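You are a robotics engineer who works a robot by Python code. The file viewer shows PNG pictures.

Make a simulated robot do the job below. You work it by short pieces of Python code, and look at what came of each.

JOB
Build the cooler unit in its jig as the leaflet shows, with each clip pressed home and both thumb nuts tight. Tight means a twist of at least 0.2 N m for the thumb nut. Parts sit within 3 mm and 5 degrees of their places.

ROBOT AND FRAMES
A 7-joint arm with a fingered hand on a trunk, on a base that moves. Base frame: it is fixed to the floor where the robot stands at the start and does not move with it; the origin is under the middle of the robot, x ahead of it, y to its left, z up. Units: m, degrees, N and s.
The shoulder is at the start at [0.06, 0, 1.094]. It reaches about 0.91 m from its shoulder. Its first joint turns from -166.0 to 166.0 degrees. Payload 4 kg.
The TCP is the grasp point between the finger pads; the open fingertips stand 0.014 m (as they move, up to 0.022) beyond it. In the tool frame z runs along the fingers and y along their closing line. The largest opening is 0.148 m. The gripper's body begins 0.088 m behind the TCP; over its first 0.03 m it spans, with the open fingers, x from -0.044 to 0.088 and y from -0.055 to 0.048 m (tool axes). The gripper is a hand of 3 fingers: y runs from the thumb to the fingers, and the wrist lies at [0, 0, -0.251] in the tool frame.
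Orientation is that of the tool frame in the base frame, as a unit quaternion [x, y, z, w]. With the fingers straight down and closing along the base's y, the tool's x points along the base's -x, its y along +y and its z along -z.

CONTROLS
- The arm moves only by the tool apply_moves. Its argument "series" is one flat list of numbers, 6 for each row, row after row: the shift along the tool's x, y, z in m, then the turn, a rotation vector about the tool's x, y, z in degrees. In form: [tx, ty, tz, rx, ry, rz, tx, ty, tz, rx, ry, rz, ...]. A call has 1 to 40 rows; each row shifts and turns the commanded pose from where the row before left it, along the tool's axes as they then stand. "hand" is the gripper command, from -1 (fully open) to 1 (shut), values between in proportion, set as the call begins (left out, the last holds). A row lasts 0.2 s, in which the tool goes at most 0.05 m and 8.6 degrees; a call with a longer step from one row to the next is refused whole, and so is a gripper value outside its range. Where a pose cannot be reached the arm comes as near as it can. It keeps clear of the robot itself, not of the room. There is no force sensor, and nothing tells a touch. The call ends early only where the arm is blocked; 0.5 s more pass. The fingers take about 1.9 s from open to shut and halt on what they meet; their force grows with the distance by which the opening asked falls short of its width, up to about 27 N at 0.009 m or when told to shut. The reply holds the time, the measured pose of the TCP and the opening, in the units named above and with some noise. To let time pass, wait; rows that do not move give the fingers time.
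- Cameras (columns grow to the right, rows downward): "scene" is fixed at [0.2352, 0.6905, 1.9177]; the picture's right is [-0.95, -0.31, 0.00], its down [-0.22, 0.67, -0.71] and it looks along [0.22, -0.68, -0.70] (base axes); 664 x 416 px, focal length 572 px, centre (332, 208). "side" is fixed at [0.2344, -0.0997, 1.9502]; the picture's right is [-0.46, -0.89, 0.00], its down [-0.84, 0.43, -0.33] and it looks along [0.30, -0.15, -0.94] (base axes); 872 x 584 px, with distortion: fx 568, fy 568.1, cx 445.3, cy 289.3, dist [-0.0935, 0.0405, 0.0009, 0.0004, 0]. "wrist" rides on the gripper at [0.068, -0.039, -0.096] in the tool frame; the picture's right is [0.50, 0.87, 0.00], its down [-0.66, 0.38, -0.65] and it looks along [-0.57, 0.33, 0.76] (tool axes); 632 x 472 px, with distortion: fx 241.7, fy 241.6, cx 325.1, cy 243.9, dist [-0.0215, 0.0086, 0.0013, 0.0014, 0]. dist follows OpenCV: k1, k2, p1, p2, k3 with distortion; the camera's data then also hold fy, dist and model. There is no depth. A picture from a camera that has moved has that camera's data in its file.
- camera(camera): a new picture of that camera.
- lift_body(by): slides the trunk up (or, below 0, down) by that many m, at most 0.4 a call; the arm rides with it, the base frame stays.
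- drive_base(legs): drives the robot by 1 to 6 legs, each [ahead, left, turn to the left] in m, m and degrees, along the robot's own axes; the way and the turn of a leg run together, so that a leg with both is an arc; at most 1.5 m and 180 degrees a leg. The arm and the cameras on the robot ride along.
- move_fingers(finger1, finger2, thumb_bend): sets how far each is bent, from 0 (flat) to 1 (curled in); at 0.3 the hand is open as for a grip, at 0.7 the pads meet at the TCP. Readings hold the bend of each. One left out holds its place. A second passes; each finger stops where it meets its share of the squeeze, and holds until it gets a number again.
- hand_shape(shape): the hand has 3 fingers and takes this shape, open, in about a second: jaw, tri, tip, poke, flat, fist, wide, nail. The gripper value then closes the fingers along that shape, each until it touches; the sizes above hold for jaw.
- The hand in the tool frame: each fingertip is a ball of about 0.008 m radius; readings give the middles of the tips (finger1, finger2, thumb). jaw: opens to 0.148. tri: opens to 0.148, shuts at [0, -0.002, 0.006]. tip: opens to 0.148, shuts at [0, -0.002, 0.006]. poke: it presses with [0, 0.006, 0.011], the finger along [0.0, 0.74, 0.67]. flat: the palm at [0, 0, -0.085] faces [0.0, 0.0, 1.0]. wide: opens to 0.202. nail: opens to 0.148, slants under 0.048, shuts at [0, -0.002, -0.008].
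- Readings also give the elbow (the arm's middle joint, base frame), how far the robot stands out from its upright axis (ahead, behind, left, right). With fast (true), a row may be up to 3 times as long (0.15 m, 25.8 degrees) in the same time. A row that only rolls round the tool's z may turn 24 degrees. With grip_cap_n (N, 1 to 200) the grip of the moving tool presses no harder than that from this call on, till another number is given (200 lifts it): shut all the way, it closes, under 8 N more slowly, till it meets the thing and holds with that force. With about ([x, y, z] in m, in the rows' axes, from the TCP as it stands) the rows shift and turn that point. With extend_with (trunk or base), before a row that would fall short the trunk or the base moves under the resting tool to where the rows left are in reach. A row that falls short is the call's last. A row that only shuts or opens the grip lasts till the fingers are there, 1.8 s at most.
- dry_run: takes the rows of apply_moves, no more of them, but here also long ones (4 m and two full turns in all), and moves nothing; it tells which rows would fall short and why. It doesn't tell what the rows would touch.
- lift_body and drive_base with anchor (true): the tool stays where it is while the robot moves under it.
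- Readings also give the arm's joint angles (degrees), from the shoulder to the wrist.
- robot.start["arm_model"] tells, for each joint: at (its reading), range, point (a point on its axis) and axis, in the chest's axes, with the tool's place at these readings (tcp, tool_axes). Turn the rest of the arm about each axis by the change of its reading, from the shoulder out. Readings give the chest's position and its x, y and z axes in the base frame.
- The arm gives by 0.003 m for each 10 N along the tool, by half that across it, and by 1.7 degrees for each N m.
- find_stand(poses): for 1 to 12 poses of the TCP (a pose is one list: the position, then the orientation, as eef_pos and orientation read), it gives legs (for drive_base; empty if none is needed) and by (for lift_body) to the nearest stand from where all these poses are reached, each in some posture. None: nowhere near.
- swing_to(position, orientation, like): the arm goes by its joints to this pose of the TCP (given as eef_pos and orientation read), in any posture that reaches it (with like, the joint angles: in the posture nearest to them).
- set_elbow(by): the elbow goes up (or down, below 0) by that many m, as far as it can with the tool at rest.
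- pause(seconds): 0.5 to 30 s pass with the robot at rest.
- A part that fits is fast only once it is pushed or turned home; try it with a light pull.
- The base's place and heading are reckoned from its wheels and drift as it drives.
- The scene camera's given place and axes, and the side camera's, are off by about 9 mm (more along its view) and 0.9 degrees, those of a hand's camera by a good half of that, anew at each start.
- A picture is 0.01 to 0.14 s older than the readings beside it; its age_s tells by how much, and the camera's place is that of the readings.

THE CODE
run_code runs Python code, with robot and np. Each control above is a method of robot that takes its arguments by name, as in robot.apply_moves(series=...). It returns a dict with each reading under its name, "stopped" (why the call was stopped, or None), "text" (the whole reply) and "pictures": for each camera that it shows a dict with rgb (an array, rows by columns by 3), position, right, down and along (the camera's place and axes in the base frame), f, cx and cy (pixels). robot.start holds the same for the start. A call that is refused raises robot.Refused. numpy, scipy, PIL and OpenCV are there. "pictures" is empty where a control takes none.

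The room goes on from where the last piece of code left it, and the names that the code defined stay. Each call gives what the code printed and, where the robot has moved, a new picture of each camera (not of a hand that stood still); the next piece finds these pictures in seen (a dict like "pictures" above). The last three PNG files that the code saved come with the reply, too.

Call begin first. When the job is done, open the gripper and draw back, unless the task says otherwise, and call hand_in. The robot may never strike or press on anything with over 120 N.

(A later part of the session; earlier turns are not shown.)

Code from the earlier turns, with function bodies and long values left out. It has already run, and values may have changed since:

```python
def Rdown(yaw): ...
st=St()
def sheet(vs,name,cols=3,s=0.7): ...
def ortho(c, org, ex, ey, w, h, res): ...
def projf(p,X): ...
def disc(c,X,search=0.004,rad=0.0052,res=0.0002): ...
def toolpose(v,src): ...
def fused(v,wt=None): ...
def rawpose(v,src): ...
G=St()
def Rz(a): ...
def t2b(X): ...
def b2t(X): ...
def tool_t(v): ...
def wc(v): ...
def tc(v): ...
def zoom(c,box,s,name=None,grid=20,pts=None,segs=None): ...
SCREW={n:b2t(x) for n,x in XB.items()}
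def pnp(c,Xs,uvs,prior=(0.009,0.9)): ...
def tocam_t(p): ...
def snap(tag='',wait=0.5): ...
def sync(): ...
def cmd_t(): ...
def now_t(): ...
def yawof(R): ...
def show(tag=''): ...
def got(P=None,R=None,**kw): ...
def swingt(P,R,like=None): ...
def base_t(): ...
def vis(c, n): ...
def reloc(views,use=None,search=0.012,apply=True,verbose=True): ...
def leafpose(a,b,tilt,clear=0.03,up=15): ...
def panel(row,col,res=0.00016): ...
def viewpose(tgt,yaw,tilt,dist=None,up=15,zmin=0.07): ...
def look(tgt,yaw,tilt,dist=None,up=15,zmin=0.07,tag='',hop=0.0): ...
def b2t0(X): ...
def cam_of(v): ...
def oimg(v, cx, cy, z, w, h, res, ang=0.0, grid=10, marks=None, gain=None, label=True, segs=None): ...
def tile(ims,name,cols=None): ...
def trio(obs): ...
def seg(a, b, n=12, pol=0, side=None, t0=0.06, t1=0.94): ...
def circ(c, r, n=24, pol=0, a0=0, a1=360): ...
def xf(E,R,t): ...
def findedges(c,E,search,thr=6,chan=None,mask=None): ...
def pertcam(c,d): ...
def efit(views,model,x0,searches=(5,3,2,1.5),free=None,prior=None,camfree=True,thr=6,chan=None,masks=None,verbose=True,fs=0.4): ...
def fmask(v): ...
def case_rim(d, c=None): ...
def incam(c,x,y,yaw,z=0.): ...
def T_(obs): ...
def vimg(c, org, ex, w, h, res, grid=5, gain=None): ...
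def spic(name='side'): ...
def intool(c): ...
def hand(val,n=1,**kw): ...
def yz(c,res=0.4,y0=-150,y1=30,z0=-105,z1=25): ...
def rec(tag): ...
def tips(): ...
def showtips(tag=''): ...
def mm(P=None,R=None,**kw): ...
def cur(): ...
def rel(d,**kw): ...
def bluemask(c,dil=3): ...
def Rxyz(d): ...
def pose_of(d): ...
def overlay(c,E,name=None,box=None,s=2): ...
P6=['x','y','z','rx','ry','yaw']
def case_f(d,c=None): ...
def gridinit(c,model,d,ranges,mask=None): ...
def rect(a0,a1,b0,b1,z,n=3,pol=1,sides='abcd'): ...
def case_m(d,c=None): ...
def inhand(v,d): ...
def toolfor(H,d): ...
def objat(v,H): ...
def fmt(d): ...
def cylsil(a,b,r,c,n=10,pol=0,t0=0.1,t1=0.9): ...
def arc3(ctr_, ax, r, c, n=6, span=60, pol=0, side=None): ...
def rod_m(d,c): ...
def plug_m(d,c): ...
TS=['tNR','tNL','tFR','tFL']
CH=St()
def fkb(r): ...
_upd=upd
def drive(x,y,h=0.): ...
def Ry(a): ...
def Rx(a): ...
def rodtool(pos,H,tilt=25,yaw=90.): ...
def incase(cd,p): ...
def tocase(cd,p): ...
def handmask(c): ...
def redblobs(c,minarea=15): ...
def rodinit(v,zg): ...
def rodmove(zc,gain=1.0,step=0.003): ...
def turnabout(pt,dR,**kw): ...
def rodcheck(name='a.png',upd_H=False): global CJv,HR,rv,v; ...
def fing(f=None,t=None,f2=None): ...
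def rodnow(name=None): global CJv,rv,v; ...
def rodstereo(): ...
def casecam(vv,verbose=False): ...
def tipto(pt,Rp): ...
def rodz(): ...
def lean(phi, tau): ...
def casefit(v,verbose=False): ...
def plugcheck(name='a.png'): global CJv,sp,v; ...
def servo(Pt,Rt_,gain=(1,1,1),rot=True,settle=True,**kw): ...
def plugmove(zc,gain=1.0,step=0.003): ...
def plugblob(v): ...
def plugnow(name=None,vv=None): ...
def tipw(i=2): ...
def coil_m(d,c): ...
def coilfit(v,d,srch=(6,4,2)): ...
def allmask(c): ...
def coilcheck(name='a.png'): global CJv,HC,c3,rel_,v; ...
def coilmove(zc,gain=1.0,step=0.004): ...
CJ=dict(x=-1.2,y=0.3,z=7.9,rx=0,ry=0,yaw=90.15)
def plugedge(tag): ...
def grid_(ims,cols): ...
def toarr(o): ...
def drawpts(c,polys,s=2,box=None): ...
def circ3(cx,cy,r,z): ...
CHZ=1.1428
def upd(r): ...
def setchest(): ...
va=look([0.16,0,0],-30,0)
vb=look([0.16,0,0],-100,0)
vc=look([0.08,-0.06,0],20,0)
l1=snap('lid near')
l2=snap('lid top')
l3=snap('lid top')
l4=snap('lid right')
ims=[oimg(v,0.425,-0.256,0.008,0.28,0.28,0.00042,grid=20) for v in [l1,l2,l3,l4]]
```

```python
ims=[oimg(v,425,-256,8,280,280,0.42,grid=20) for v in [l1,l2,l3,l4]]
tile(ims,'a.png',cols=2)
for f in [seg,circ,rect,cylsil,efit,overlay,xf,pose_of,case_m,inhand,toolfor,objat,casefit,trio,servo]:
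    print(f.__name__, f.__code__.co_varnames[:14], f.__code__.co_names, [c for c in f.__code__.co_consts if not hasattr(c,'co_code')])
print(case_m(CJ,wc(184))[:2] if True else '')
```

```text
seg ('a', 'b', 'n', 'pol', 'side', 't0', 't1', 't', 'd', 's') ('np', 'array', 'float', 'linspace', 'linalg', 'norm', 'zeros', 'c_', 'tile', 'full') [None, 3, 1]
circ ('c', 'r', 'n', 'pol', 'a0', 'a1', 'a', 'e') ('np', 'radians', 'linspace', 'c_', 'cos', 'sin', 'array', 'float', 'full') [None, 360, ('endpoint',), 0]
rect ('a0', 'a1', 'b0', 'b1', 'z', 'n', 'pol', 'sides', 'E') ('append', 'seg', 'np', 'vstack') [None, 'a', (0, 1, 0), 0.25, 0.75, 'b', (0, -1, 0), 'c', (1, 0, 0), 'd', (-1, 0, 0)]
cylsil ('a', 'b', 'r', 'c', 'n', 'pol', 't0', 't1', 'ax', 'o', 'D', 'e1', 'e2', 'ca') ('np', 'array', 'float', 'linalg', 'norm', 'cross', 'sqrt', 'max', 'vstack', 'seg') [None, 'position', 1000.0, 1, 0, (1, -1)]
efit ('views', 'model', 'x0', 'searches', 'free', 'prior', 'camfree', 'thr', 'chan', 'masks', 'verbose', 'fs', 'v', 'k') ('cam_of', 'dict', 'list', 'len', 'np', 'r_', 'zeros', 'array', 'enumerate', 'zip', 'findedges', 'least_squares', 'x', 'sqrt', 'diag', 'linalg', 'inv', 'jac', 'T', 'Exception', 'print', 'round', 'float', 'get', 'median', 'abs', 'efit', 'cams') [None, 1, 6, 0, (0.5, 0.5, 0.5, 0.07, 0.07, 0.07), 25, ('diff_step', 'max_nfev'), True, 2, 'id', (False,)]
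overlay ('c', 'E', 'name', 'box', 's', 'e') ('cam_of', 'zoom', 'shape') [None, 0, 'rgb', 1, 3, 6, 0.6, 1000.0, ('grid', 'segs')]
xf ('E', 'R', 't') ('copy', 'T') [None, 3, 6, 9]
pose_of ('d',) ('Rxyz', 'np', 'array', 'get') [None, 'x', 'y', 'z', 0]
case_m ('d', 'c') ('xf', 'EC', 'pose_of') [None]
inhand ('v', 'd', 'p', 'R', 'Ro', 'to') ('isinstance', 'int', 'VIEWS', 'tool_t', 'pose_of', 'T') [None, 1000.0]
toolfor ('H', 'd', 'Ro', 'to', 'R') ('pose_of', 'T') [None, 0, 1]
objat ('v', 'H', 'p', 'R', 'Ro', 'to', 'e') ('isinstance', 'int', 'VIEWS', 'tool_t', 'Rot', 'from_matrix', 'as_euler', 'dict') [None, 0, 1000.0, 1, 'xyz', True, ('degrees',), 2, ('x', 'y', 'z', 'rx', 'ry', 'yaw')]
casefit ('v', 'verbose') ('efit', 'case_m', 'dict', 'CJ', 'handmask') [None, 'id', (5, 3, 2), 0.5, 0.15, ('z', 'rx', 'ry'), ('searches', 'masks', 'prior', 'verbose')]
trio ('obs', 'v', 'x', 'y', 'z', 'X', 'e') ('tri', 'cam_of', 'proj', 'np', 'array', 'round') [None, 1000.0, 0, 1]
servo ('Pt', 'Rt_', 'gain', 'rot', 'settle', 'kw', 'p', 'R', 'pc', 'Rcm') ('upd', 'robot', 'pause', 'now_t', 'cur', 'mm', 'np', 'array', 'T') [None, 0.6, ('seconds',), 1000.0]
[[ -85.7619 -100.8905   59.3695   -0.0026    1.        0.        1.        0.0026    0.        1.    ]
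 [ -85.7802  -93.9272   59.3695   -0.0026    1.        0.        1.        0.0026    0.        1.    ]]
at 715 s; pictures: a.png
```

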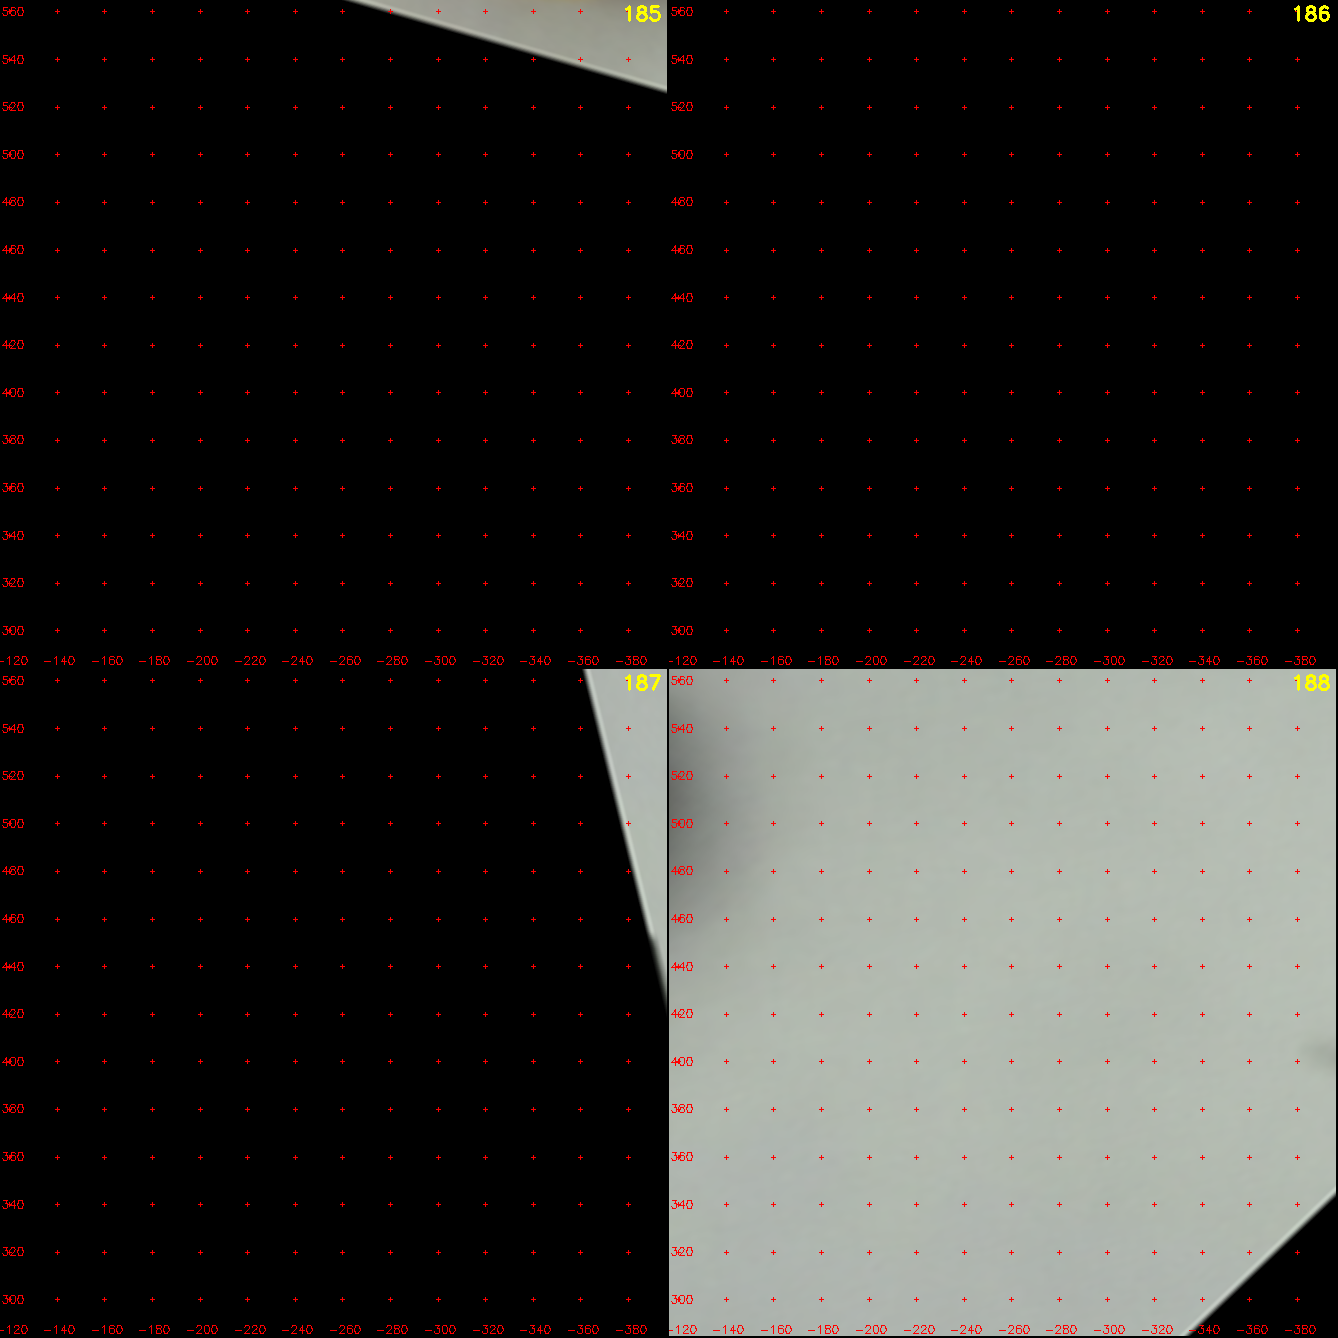

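```python
ims=[oimg(v,425,-256,8,280,280,0.42,grid=20) for v in [185,186,187,188]]
tile(ims,'a.png',cols=2)
```

```text
at 715 s; pictures: a.png
```

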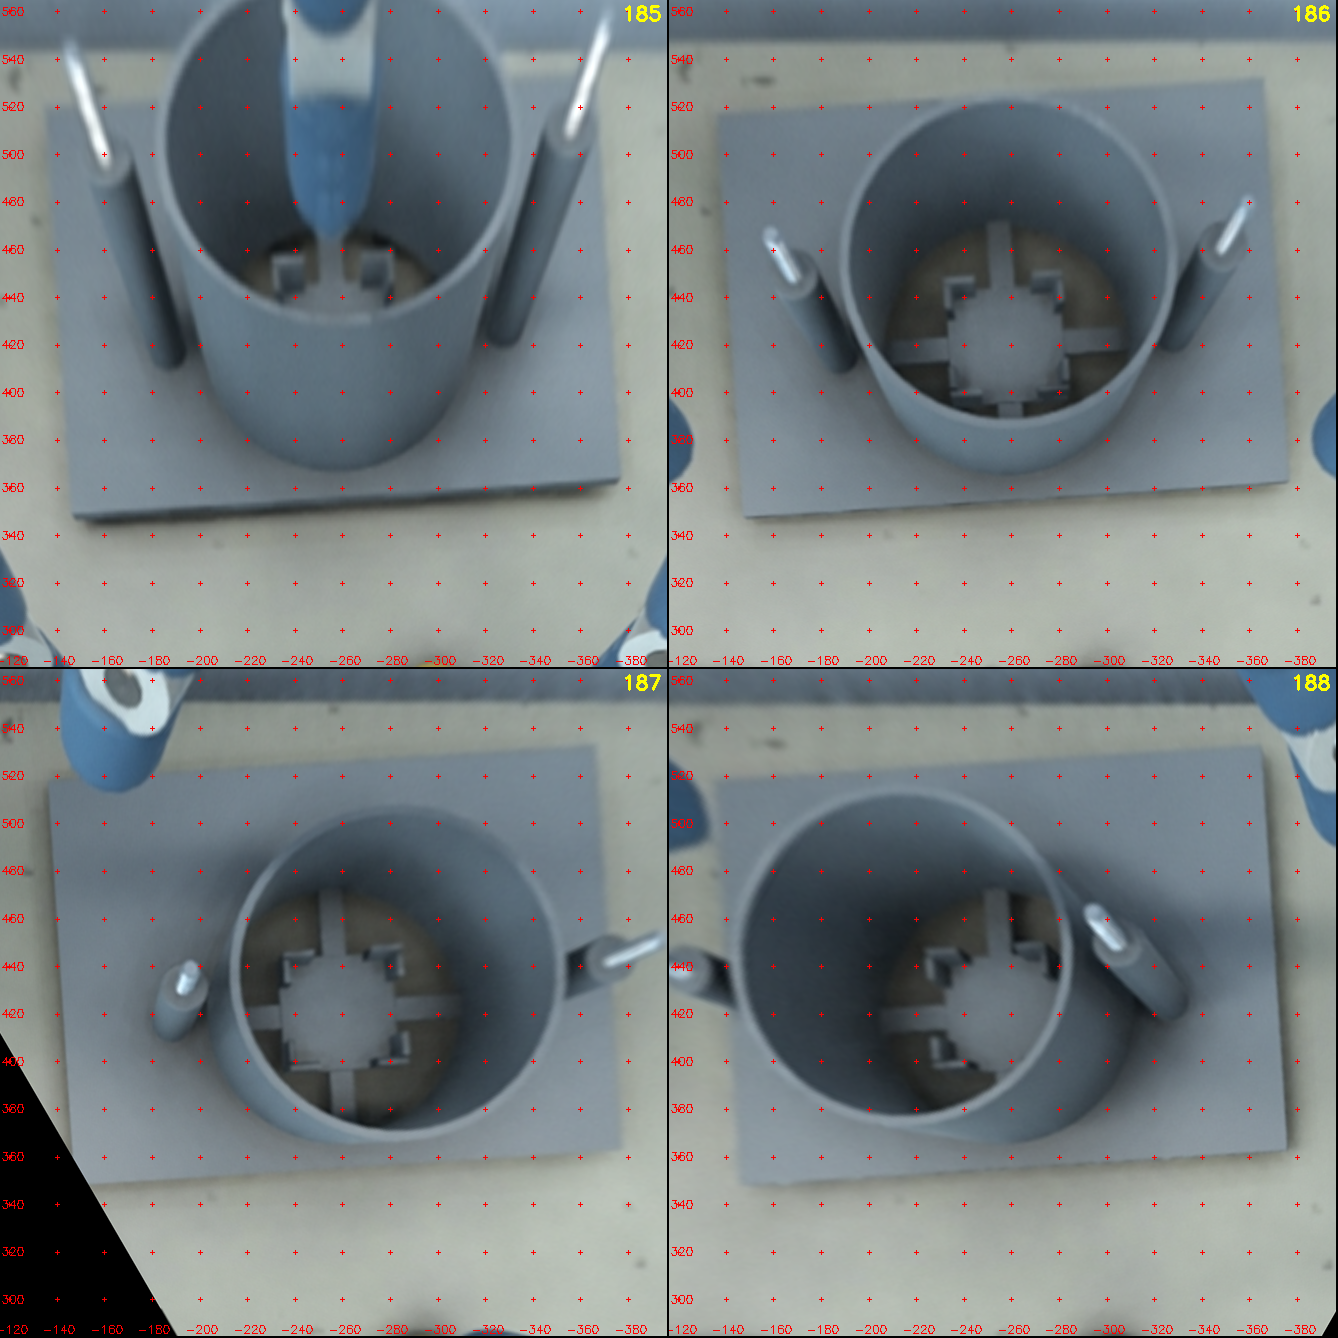

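```python
print(np.round(trio([(186,872-632,238,0)]) if False else 0))
LG=dict(L=229.5,W=169.6,off=20.,ro=53.,ri=50.,hr=48.,sy=69.,rp=7.5,hp=48.,rs=2.5)
def camlocal(c,d):
    Ro,to=pose_of(d); cl=dict(c); cl['position']=(Ro.T@(np.array(c['position'])*1000-to))/1000; return cl
def lid_m(d,c,parts='prsb'):
    g=dict(LG); g.update({k:d[k] for k in d if k in LG})
    L,W,o=g['L'],g['W'],g['off']; E=[]
    cl=camlocal(c,d)
    if 'p' in parts:
        E+=[seg([W/2,-L/2,0],[W/2,L/2,0],n=24,side=[1,0,0]),seg([-W/2,-L/2,0],[-W/2,L/2,0],n=24,side=[-1,0,0]),
            seg([-W/2,L/2,0],[W/2,L/2,0],n=20,side=[0,1,0]),seg([-W/2,-L/2,0],[W/2,-L/2,0],n=20,side=[0,-1,0])]
    if 'r' in parts:
        E+=[circ([o,0,g['hr']],g['ro'],n=48,pol=-1),circ([o,0,g['hr']],g['ri'],n=48,pol=1)]
    if 's' in parts:
        for s in (1,-1):
            E+=[cylsil([o,s*g['sy'],0],[o,s*g['sy'],g['hp']],g['rp'],cl,n=6)]
    return xf(np.vstack(E),*pose_of(d))
d0=dict(x=440.3,y=-256,z=8,rx=0,ry=0,yaw=183.6)
ims=[overlay(i,lid_m(d0,wc(i)),box=(130,0,560,360),s=1.5) for i in (185,186,187,188)]
print(type(ims[0]))
tile(ims,'a.png',cols=2)
```

```text
0
<class 'numpy.ndarray'>
at 715 s; pictures: a.png
```

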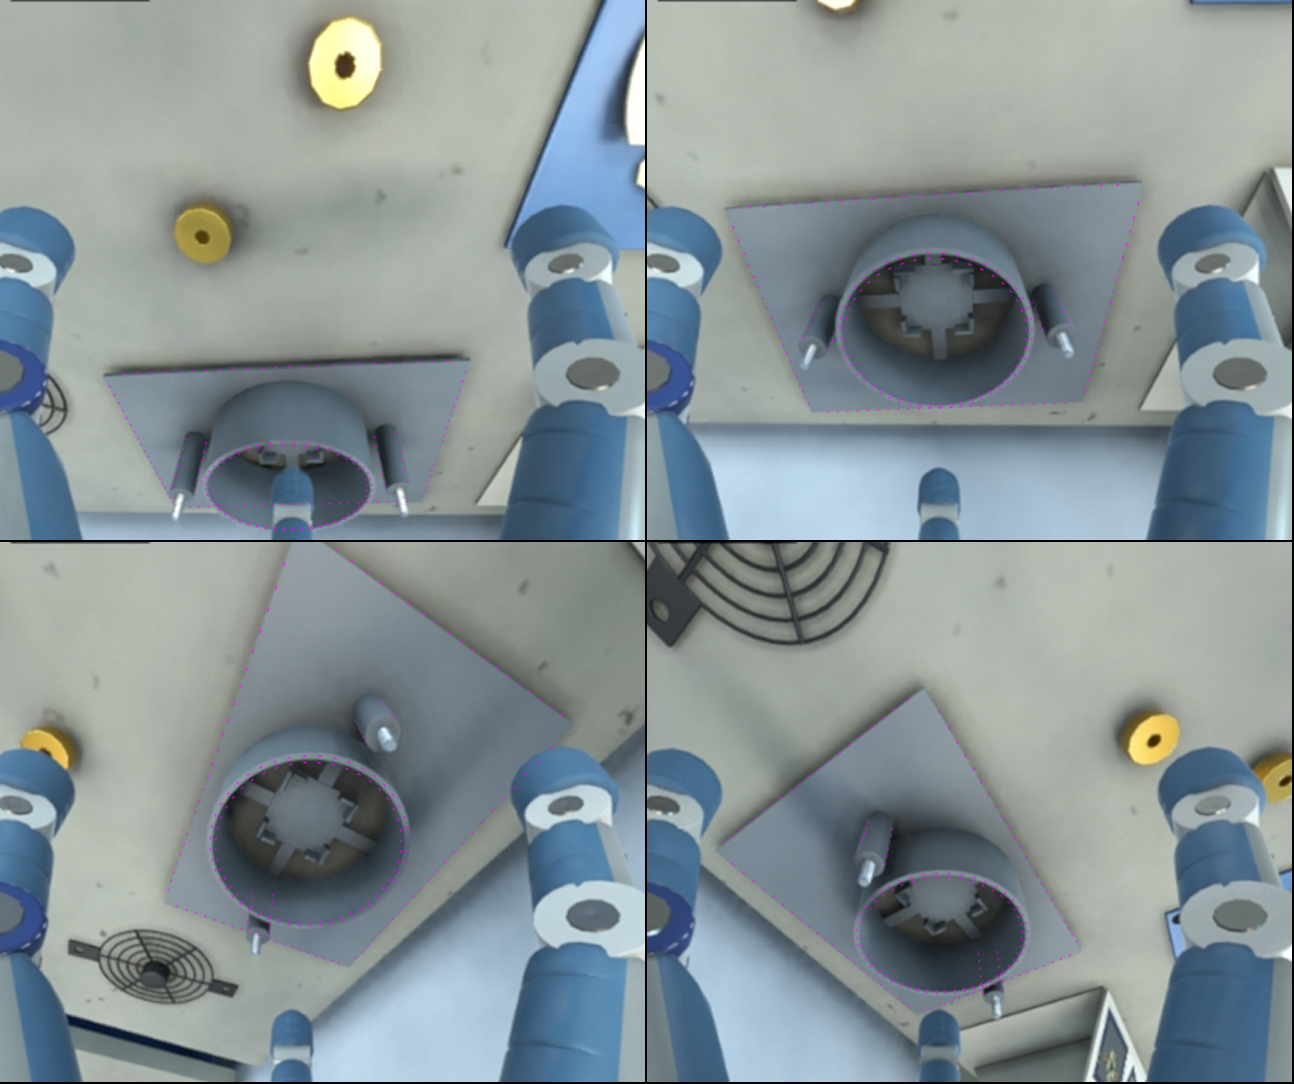

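```python
def lid_vis(d,c,parts='prs'):
    # drop model points hidden by the duct
    E=lid_m(d,c,parts); Ro,to=pose_of(d); g=dict(LG)
    C_=Ro.T@(np.array(c['position'])*1000-to); Pl=(E[:,:3]-to)@Ro
    keep=np.ones(len(E),bool)
    for i,p in enumerate(Pl):
        if p[2]>g['hr']-3 and np.hypot(p[0]-g['off'],p[1])<g['ro']+4: continue
        tt=np.linspace(0,1,12)*(g['hr']-p[2])/(C_[2]-p[2])
        Q=p+tt[:,None]*(C_-p)
        if (np.hypot(Q[:,0]-g['off'],Q[:,1])<g['ro']+4).any(): keep[i]=False
    return keep
def mk_lid(d0,parts='prs'):
    K={}
    def m(d,c):
        key=c.get('id',0)
        if key not in K: K[key]=lid_vis(d0,c,parts)
        return lid_m(d,c,parts)[K[key]]
    return m
d1=dict(d0); d1.update({k:LG[k] for k in ['L','W','off','ro','ri','hr','sy','rp']})
LID=efit([185,186,187,188],mk_lid(d0),d1,searches=(3,2,1.5),prior=dict(rx=0.3,ry=0.3))
print(fmt(LID) if isinstance(LID,dict) else LID)
ims=[oimg(i,420,-257,z_,80,80,0.12,grid=10) for i,z_ in [(186,8),(187,8),(187,15),(186,15)]]
tile(ims,'a.png',cols=2)
```

```text
{'x': (440.04, 0.51), 'y': (-256.15, 0.3), 'z': (8.97, 0.65), 'rx': (0.06, 0.06), 'ry': (0.06, 0.11), 'yaw': (183.71, 0.05), 'L': (229.47, 0.64), 'W': (169.62, 0.56), 'off': (20.03, 0.22), 'ro': (51.64, 0.15), 'ri': (49.59, 0.47), 'hr': (47.12, 0.23), 'sy': (69.79, 0.2), 'rp': (7.89, 0.08)} [(185, 115, 0.11), (186, 109, 0.07), (187, 107, 0.06), (188, 136, 0.1)]
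{'x': 440.04, 'y': -256.15, 'z': 8.97, 'rx': 0.06, 'ry': 0.06, 'yaw': 183.71, 'L': 229.47, 'W': 169.62, 'off': 20.03, 'ro': 51.64, 'ri': 49.59, 'hr': 47.12, 'sy': 69.79, 'rp': 7.89}
at 715 s; pictures: a.png
```

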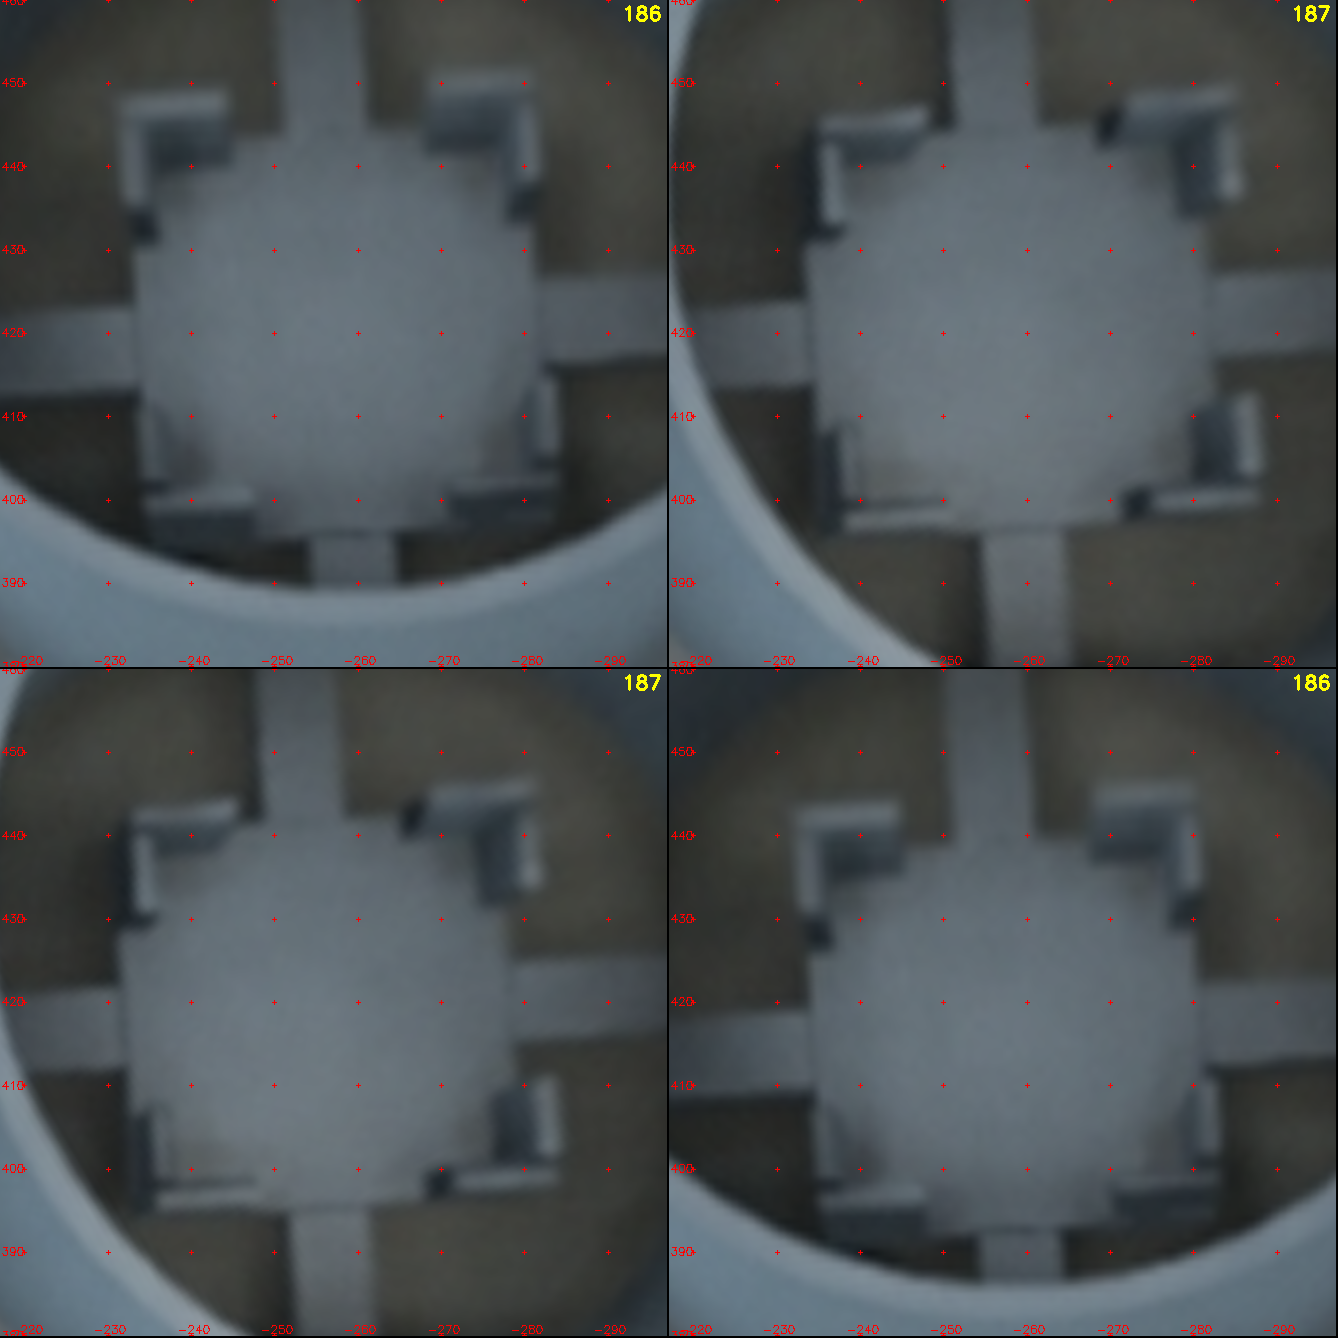

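```python
LG.update(L=229.5,W=169.6,off=20.0,ro=51.8,ri=49.5,hr=47.1,sy=70.0,rp=8.0,hp=47.0)
LID={k:LID[k] for k in P6}
Ro,to=pose_of(LID); pc_=Ro@np.array([20,0,0])+to; print(pc_)
Rg=Rdown(-26.3)
mm([pc_[0],pc_[1],110],Rg)
mm([pc_[0],pc_[1],42],Rg,step=0.015)
servo([pc_[0],pc_[1],41],Rg)
v=snap('lid pre'); showtips()
d=efit([v['id']],mk_lid(LID),dict(LID),searches=(4,2,1.5),prior=dict(rx=0.3,ry=0.3,z=0.5))
overlay(v['id'],lid_m(d,wc(v)),'a.png')
```

```text
[ 420.0776 -257.4449    8.9476]
 t 717.0 pos [ 419.8 -256.2  109.9] err [-0.3  1.2 -0.1] rot [-0.32  0.23 -0.09] w 0.1475 q [-3.0, 63.3, -3.8, 47.6, 3.3, 69.4, -64.0] chest 1.1426
 t 718.5 pos [ 419.7 -255.8   41.5] err [-0.3  1.6 -0.5] rot [-0.04 -0.02  0.1 ] w 0.1475 q [-2.7, 69.1, -3.1, 48.4, 3.2, 62.5, -64.2] chest 1.1426
 t 719.5 pos [ 420.7 -257.9   40.6] err [ 0.5  1.1 -0.5] rot [-0.08 -0.17  0.19] w 0.1475 q [-2.5, 69.2, -3.1, 48.3, 3.2, 62.4, -64.4] chest 1.1426
 w 0.1475 r [82.8 80.8 81.6] tips [[72.1, 40.7, 6.2], [-70.1, 40.2, 5.4], [0.5, -81.6, 6.6]]
{'x': (440.32, 0.05), 'y': (-255.84, 0.06), 'z': (8.91, 0.07), 'rx': (0.03, 0.06), 'ry': (0.06, 0.06), 'yaw': (183.76, 0.04)} [(189, 101, 0.11)]
at 720 s; pictures: scene, wrist, side, a.png
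```

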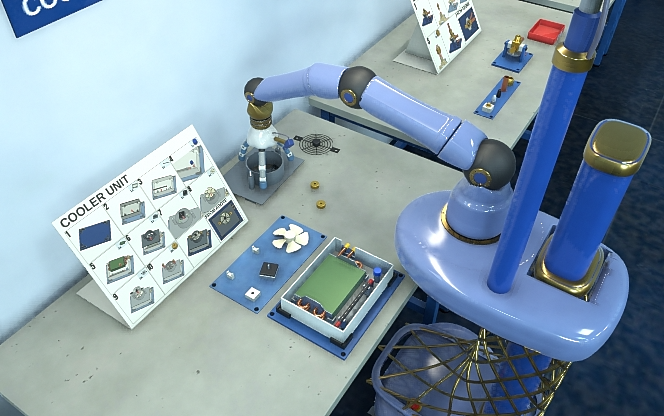

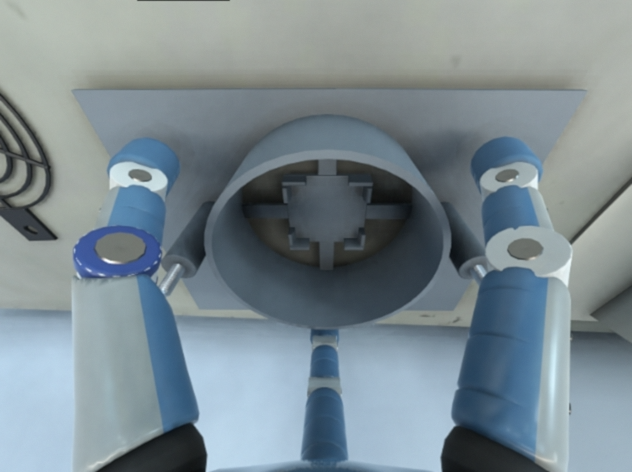

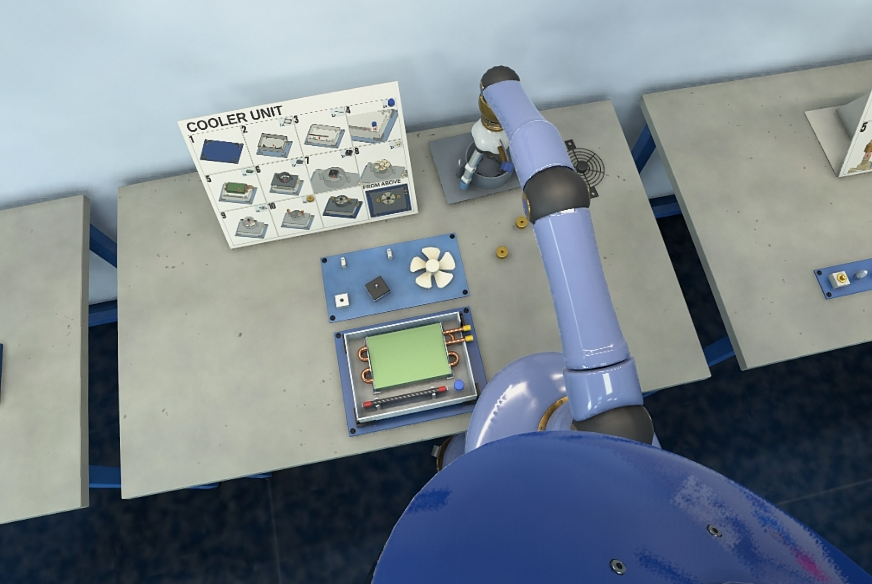

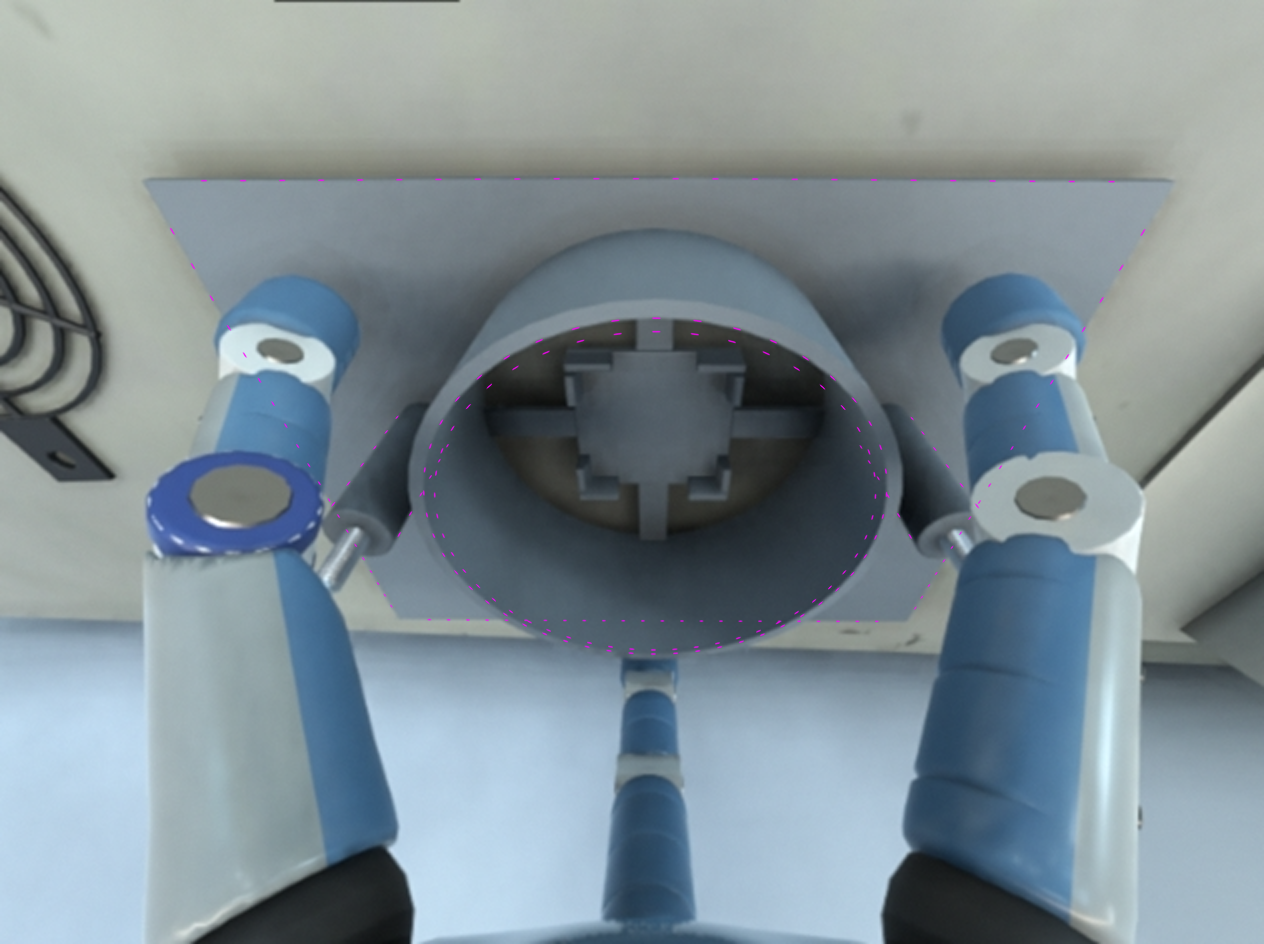

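```python
LG.update(ro=55.0,ri=52.0)
def lid_m(d,c,parts='pr'):
    g=dict(LG); g.update({k:d[k] for k in d if k in LG})
    L,W,o=g['L'],g['W'],g['off']; E=[]
    cl=camlocal(c,d)
    if 'p' in parts:
        E+=[seg([W/2,-L/2,0],[W/2,L/2,0],n=30,side=[1,0,0],t0=0.02,t1=0.98),seg([-W/2,-L/2,0],[-W/2,L/2,0],n=30,side=[-1,0,0],t0=0.02,t1=0.98),
            seg([-W/2,L/2,0],[W/2,L/2,0],n=30,side=[0,1,0],t0=0.02,t1=0.98),seg([-W/2,-L/2,0],[W/2,-L/2,0],n=30,side=[0,-1,0],t0=0.02,t1=0.98)]
    if 'r' in parts:
        E+=[circ([o,0,g['hr']],g['ro'],n=48,pol=0),circ([o,0,g['hr']],g['ri'],n=48,pol=-1)]
    if 's' in parts:
        for s in (1,-1):
            E+=[cylsil([o,s*g['sy'],0],[o,s*g['sy'],g['hp']],g['rp'],cl,n=6)]
    return xf(np.vstack(E),*pose_of(d))
d1=dict(LID); d1.update({k:LG[k] for k in ['off','ro','ri','hr','sy','rp']})
dd_=efit([185,186,187,188,189],mk_lid(LID),d1,searches=(2,1.5),prior=dict(rx=0.3,ry=0.3))
hand(-0.6); showtips()
hand(1.0,grip_cap_n=20); showtips()
v=snap('lid gripped')
d=efit([v['id']],mk_lid(LID,'pr'),dict(LID),searches=(5,3,1.5),prior=dict(rx=1,ry=1,z=1))
overlay(v['id'],lid_m(d,wc(v)),'a.png')
```

```text
{'x': (440.1, 0.25), 'y': (-256.09, 0.26), 'z': (8.99, 0.26), 'rx': (0.05, 0.04), 'ry': (0.02, 0.06), 'yaw': (183.72, 0.04), 'off': (20.11, 0.09), 'ro': (54.86, 0.05), 'ri': (51.69, 0.05), 'hr': (47.12, 0.11), 'sy': (69.76, 0.09), 'rp': (7.83, 0.07)} [(185, 164, 0.13), (186, 154, 0.08), (187, 160, 0.08), (188, 194, 0.12), (189, 149, 0.12)]
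 w 0.1148 r [67.4 67.2 68.1] tips [[57.9, 34.5, 6.7], [-58.0, 34.0, 5.8], [0.3, -68.1, 6.2]]
 w 0.1042 r [60.1 59.2 61.2] tips [[52.8, 28.8, 6.1], [-51.5, 29.1, 5.8], [0.0, -61.2, 6.8]]
{'x': (439.39, 0.05), 'y': (-257.6, 0.06), 'z': (8.54, 0.07), 'rx': (0.01, 0.05), 'ry': (-0.05, 0.05), 'yaw': (183.63, 0.04)} [(190, 125, 0.2)]
at 723 s; pictures: scene, wrist, side, a.png
```

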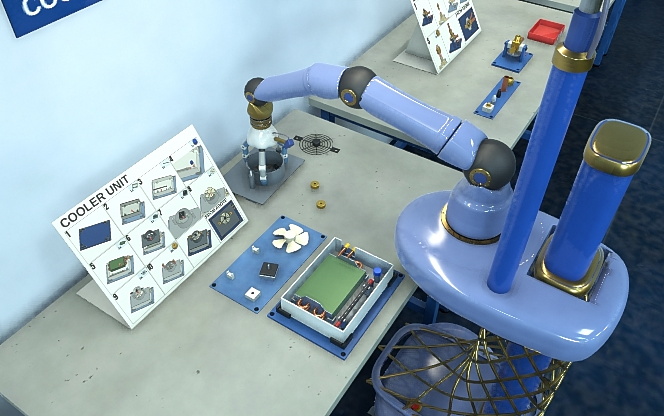

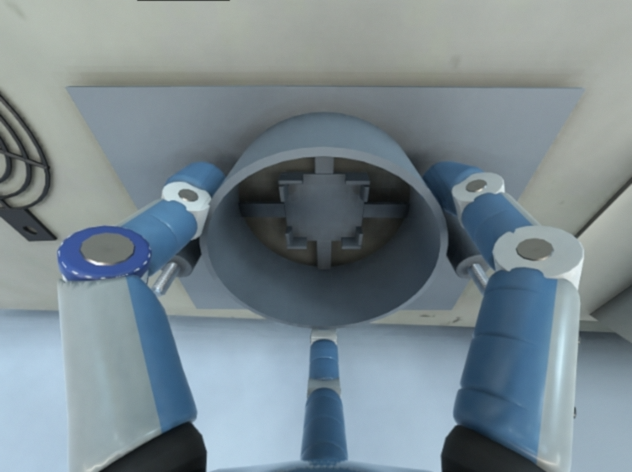

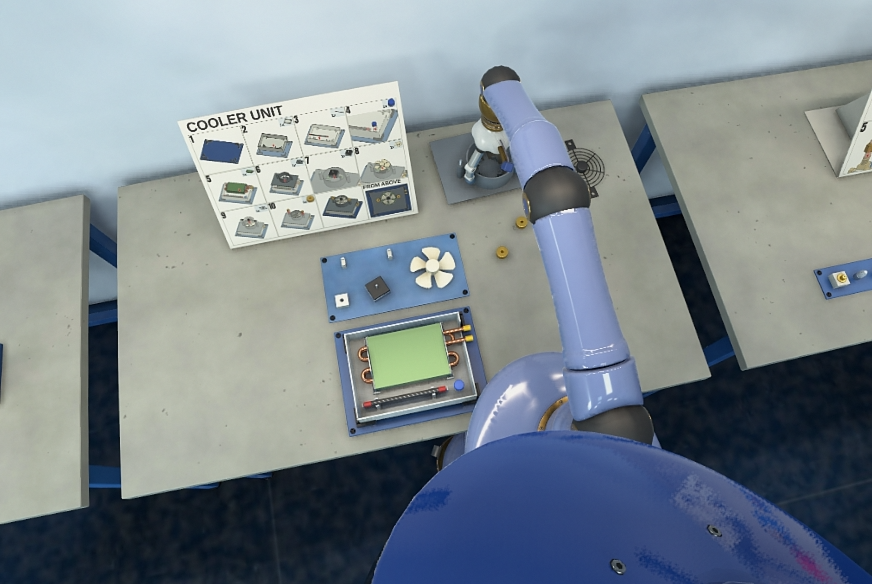

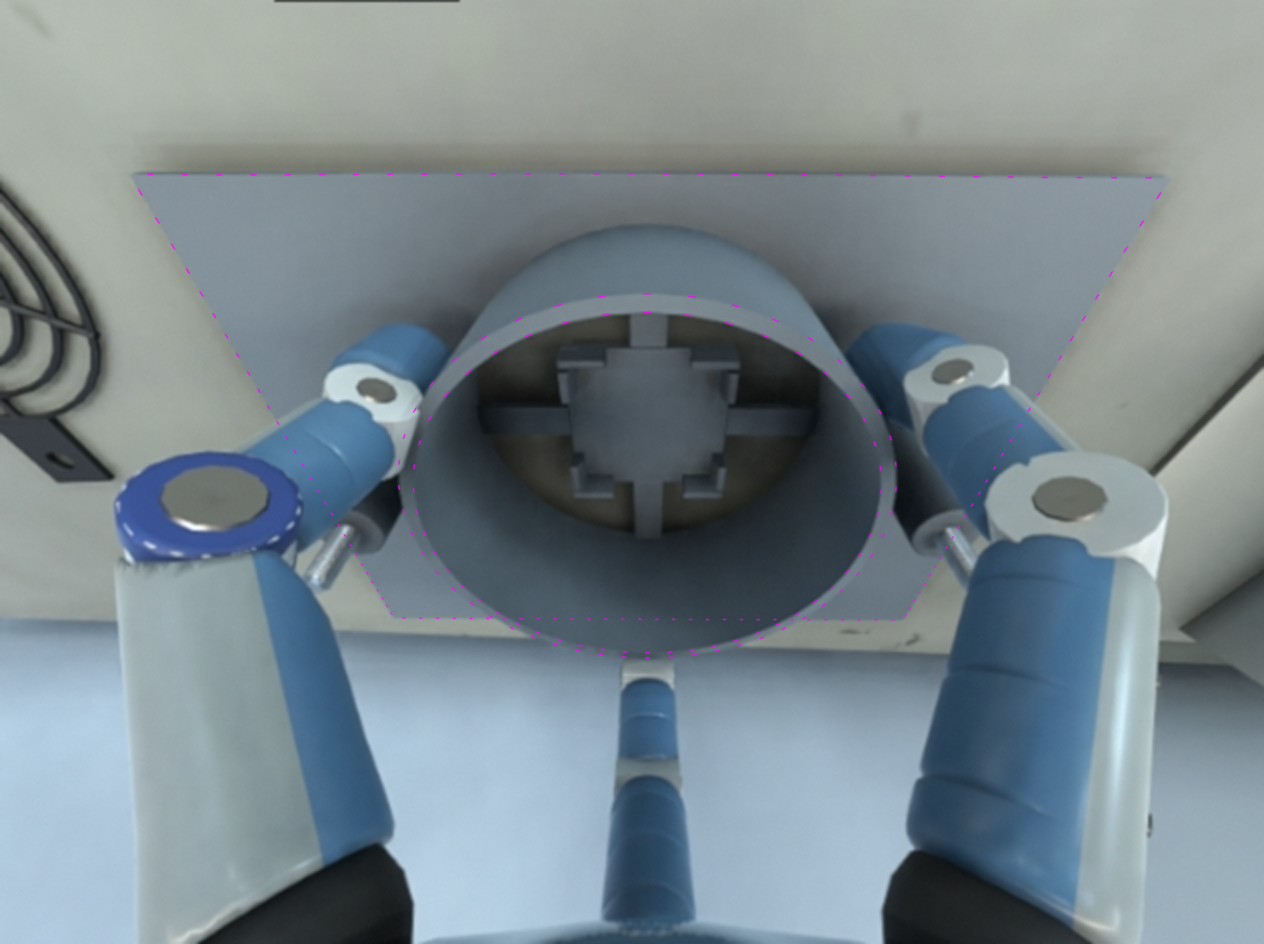

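```python
LG.update(off=20.05,ro=54.9,ri=51.8,hr=47.1,sy=69.9,rp=7.9)
HL=inhand(v,d)
rel([0,0,25],step=0.008)
def lidfit(v,H,verbose=True,s=(5,3,1.5)):
    d0=objat(v,H)
    return efit([v['id']],mk_lid(d0,'pr'),dict(d0),searches=s,verbose=verbose,camfree=False)
v=snap('lid lifted'); d=lidfit(v,HL); showtips()
HL=inhand(v,d); print(HL)
overlay(v['id'],lid_m(d,wc(v)),'a.png')
```

```text
t 724.5 pos [ 421.1 -257.4   65.5] err [ 0.9  1.7 -0.7] rot [-0.01 -0.09  0.17] w 0.104 q [-2.5, 66.9, -3.0, 48.4, 3.1, 64.7, -64.3] chest 1.1426
{'x': (439.84, 0.08), 'y': (-256.9, 0.05), 'z': (34.05, 0.06), 'rx': (0.14, 0.05), 'ry': (-0.3, 0.07), 'yaw': (-176.51, 0.07)} [(191, 109, 0.11)]
 w 0.104 r [60.1 59.2 60.7] tips [[52.8, 28.8, 6.1], [-51.5, 29.1, 5.8], [0.4, -60.7, 6.2]]
(array([[ 0.8686, -0.4955, -0.0044],
       [-0.4954, -0.8686,  0.0055],
       [-0.0066, -0.0026, -1.    ]]), array([-16.4436,   8.6481,  31.5282]))
at 725 s; pictures: scene, wrist, side, a.png
```

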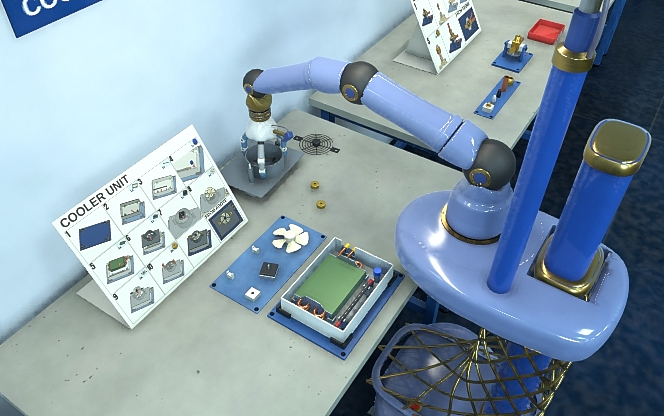

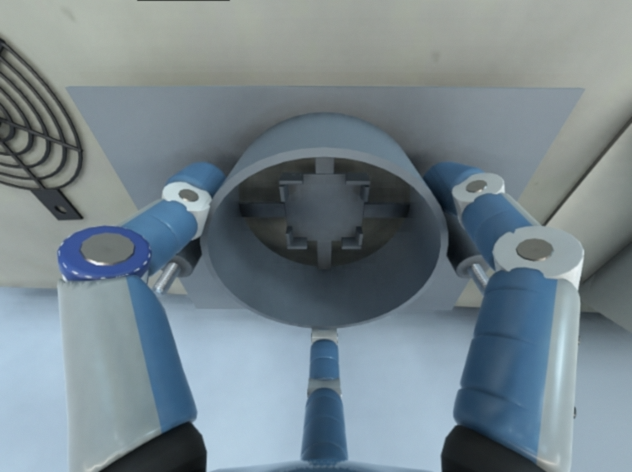

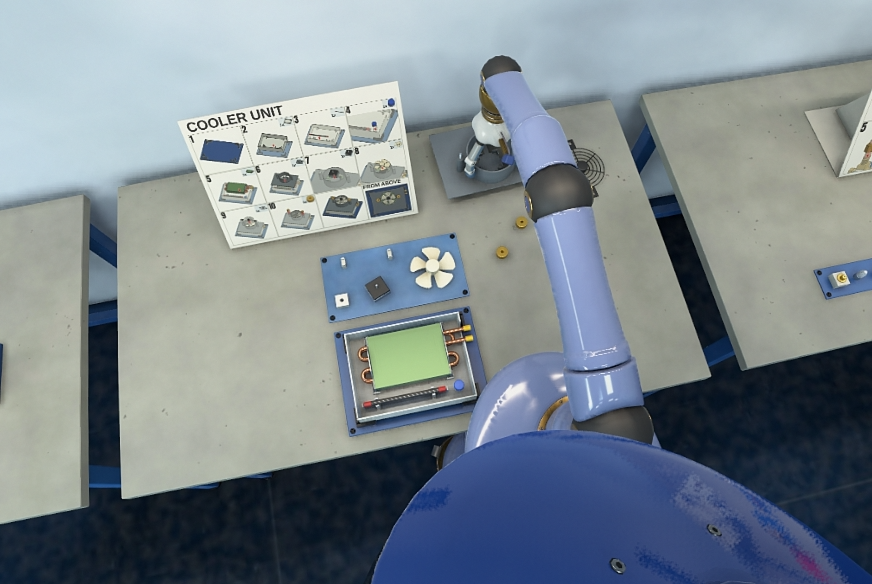

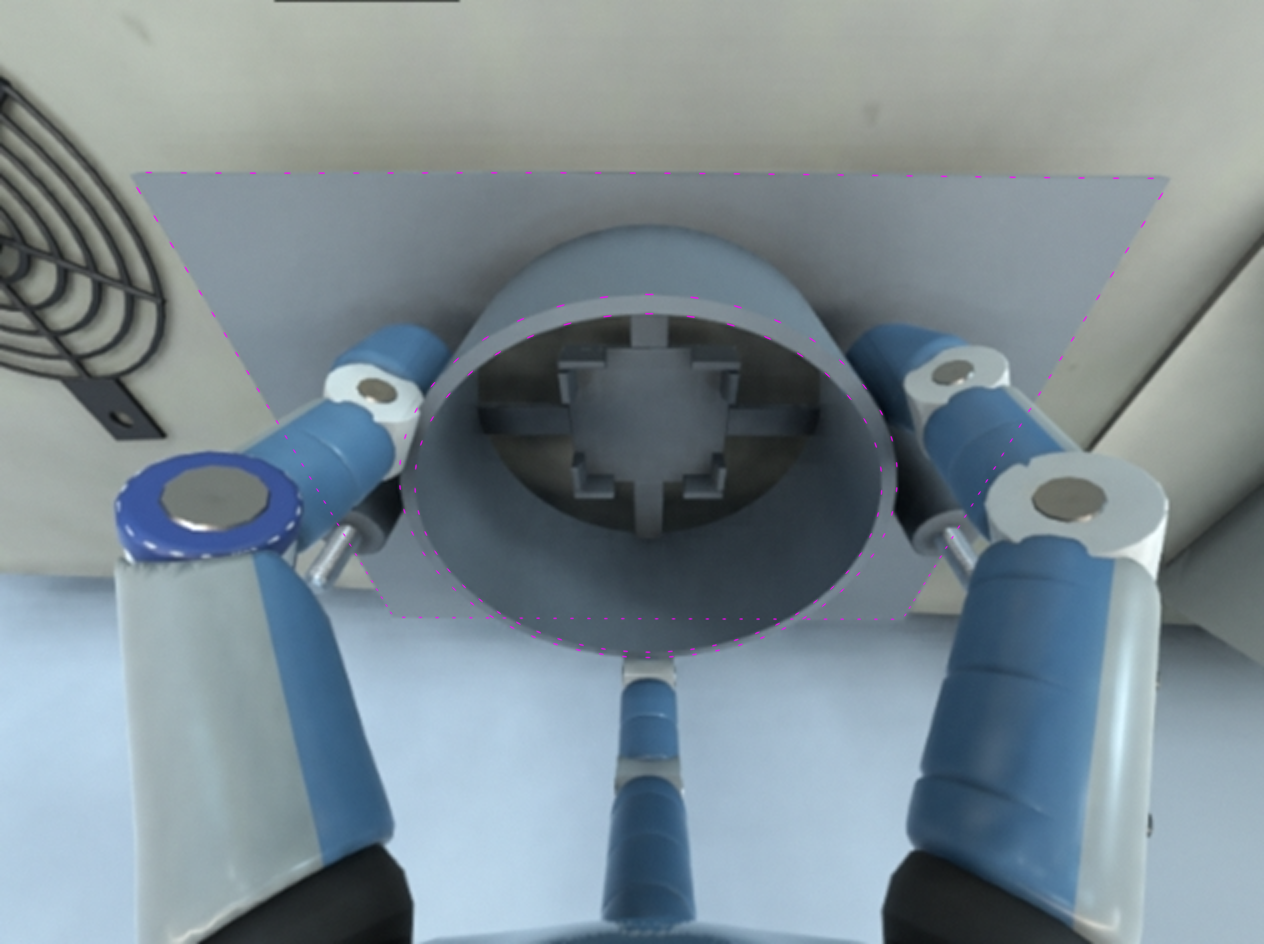

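```python
mm([400,-270,130])
mm([200,-290,170])
mm([200,-290,170],Rdown(-118))
mm([200,-290,170],Rdown(-210))
v=snap('lid turned'); d=lidfit(v,HL); showtips()
drive(-0.43,-0.268,0.0)
drive(-0.43,-0.02,0.0)
print(base_t())
```

```text
t 725.9 pos [ 400.3 -270.1  129.5] err [ 0.3 -0.1 -0.5] rot [-0.08 -0.19  0.2 ] w 0.1039 q [-1.5, 56.4, -2.9, 57.6, 2.6, 65.9, -65.5] chest 1.1425
 t 727.5 pos [ 199.7 -289.9  171.3] err [-0.3  0.1  1.3] rot [ 0.   -0.43  0.1 ] w 0.1039 q [-1.4, 21.0, -5.0, 113.7, 2.6, 45.0, -69.3] chest 1.1412
 t 731.1 pos [ 200.8 -290.1  169.9] err [ 0.8 -0.1 -0.1] rot [-0.34 -0.04 -0.03] w 0.1036 q [-18.6, 23.3, -25.3, 113.3, 13.1, 46.1, 13.5] chest 1.1409
 t 734.7 pos [ 199.2 -290.1  170.2] err [-0.8 -0.1  0.2] rot [-0.11  0.04 -0.1 ] w 0.1035 q [-35.0, 28.4, -46.4, 113.3, 26.8, 49.5, 93.7] chest 1.1408
{'x': (179.5, 0.06), 'y': (-288.42, 0.05), 'z': (138.3, 0.06), 'rx': (0.14, 0.04), 'ry': (-0.27, 0.05), 'yaw': (-0.98, 0.04)} [(192, 150, 0.2)]
 w 0.1034 r [58.7 60.6 61.3] tips [[50.9, 29.3, 5.9], [-52.4, 30.5, 5.9], [-0.1, -61.3, 5.8]]
drive [[-0.1601368911514076, -0.0068643089527054895, 0.0]] -> [-0.4332 -0.2727 -0.8725] None
 t 738.1 pos [  41.7 -297.2  170.6] err [0. 0. 0.] rot [0. 0. 0.] w 0.1034 q [-35.0, 28.4, -46.3, 113.2, 26.7, 49.6, 93.6] chest 1.142
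drive [[-0.0006282639778907143, 0.25272817651032753, 0.0]] -> [-0.4274 -0.0195 -0.6725] None
 t 741.2 pos [ 44.2 -45.  170.8] err [0. 0. 0.] rot [0. 0. 0.] w 0.1033 q [-35.0, 28.4, -46.3, 113.2, 26.7, 49.6, 93.6] chest 1.1427
(np.float64(-0.42735354194703545), np.float64(-0.019549373963116887), np.float64(-0.6724571007745155))
at 741 s; pictures: scene, wrist, side
```

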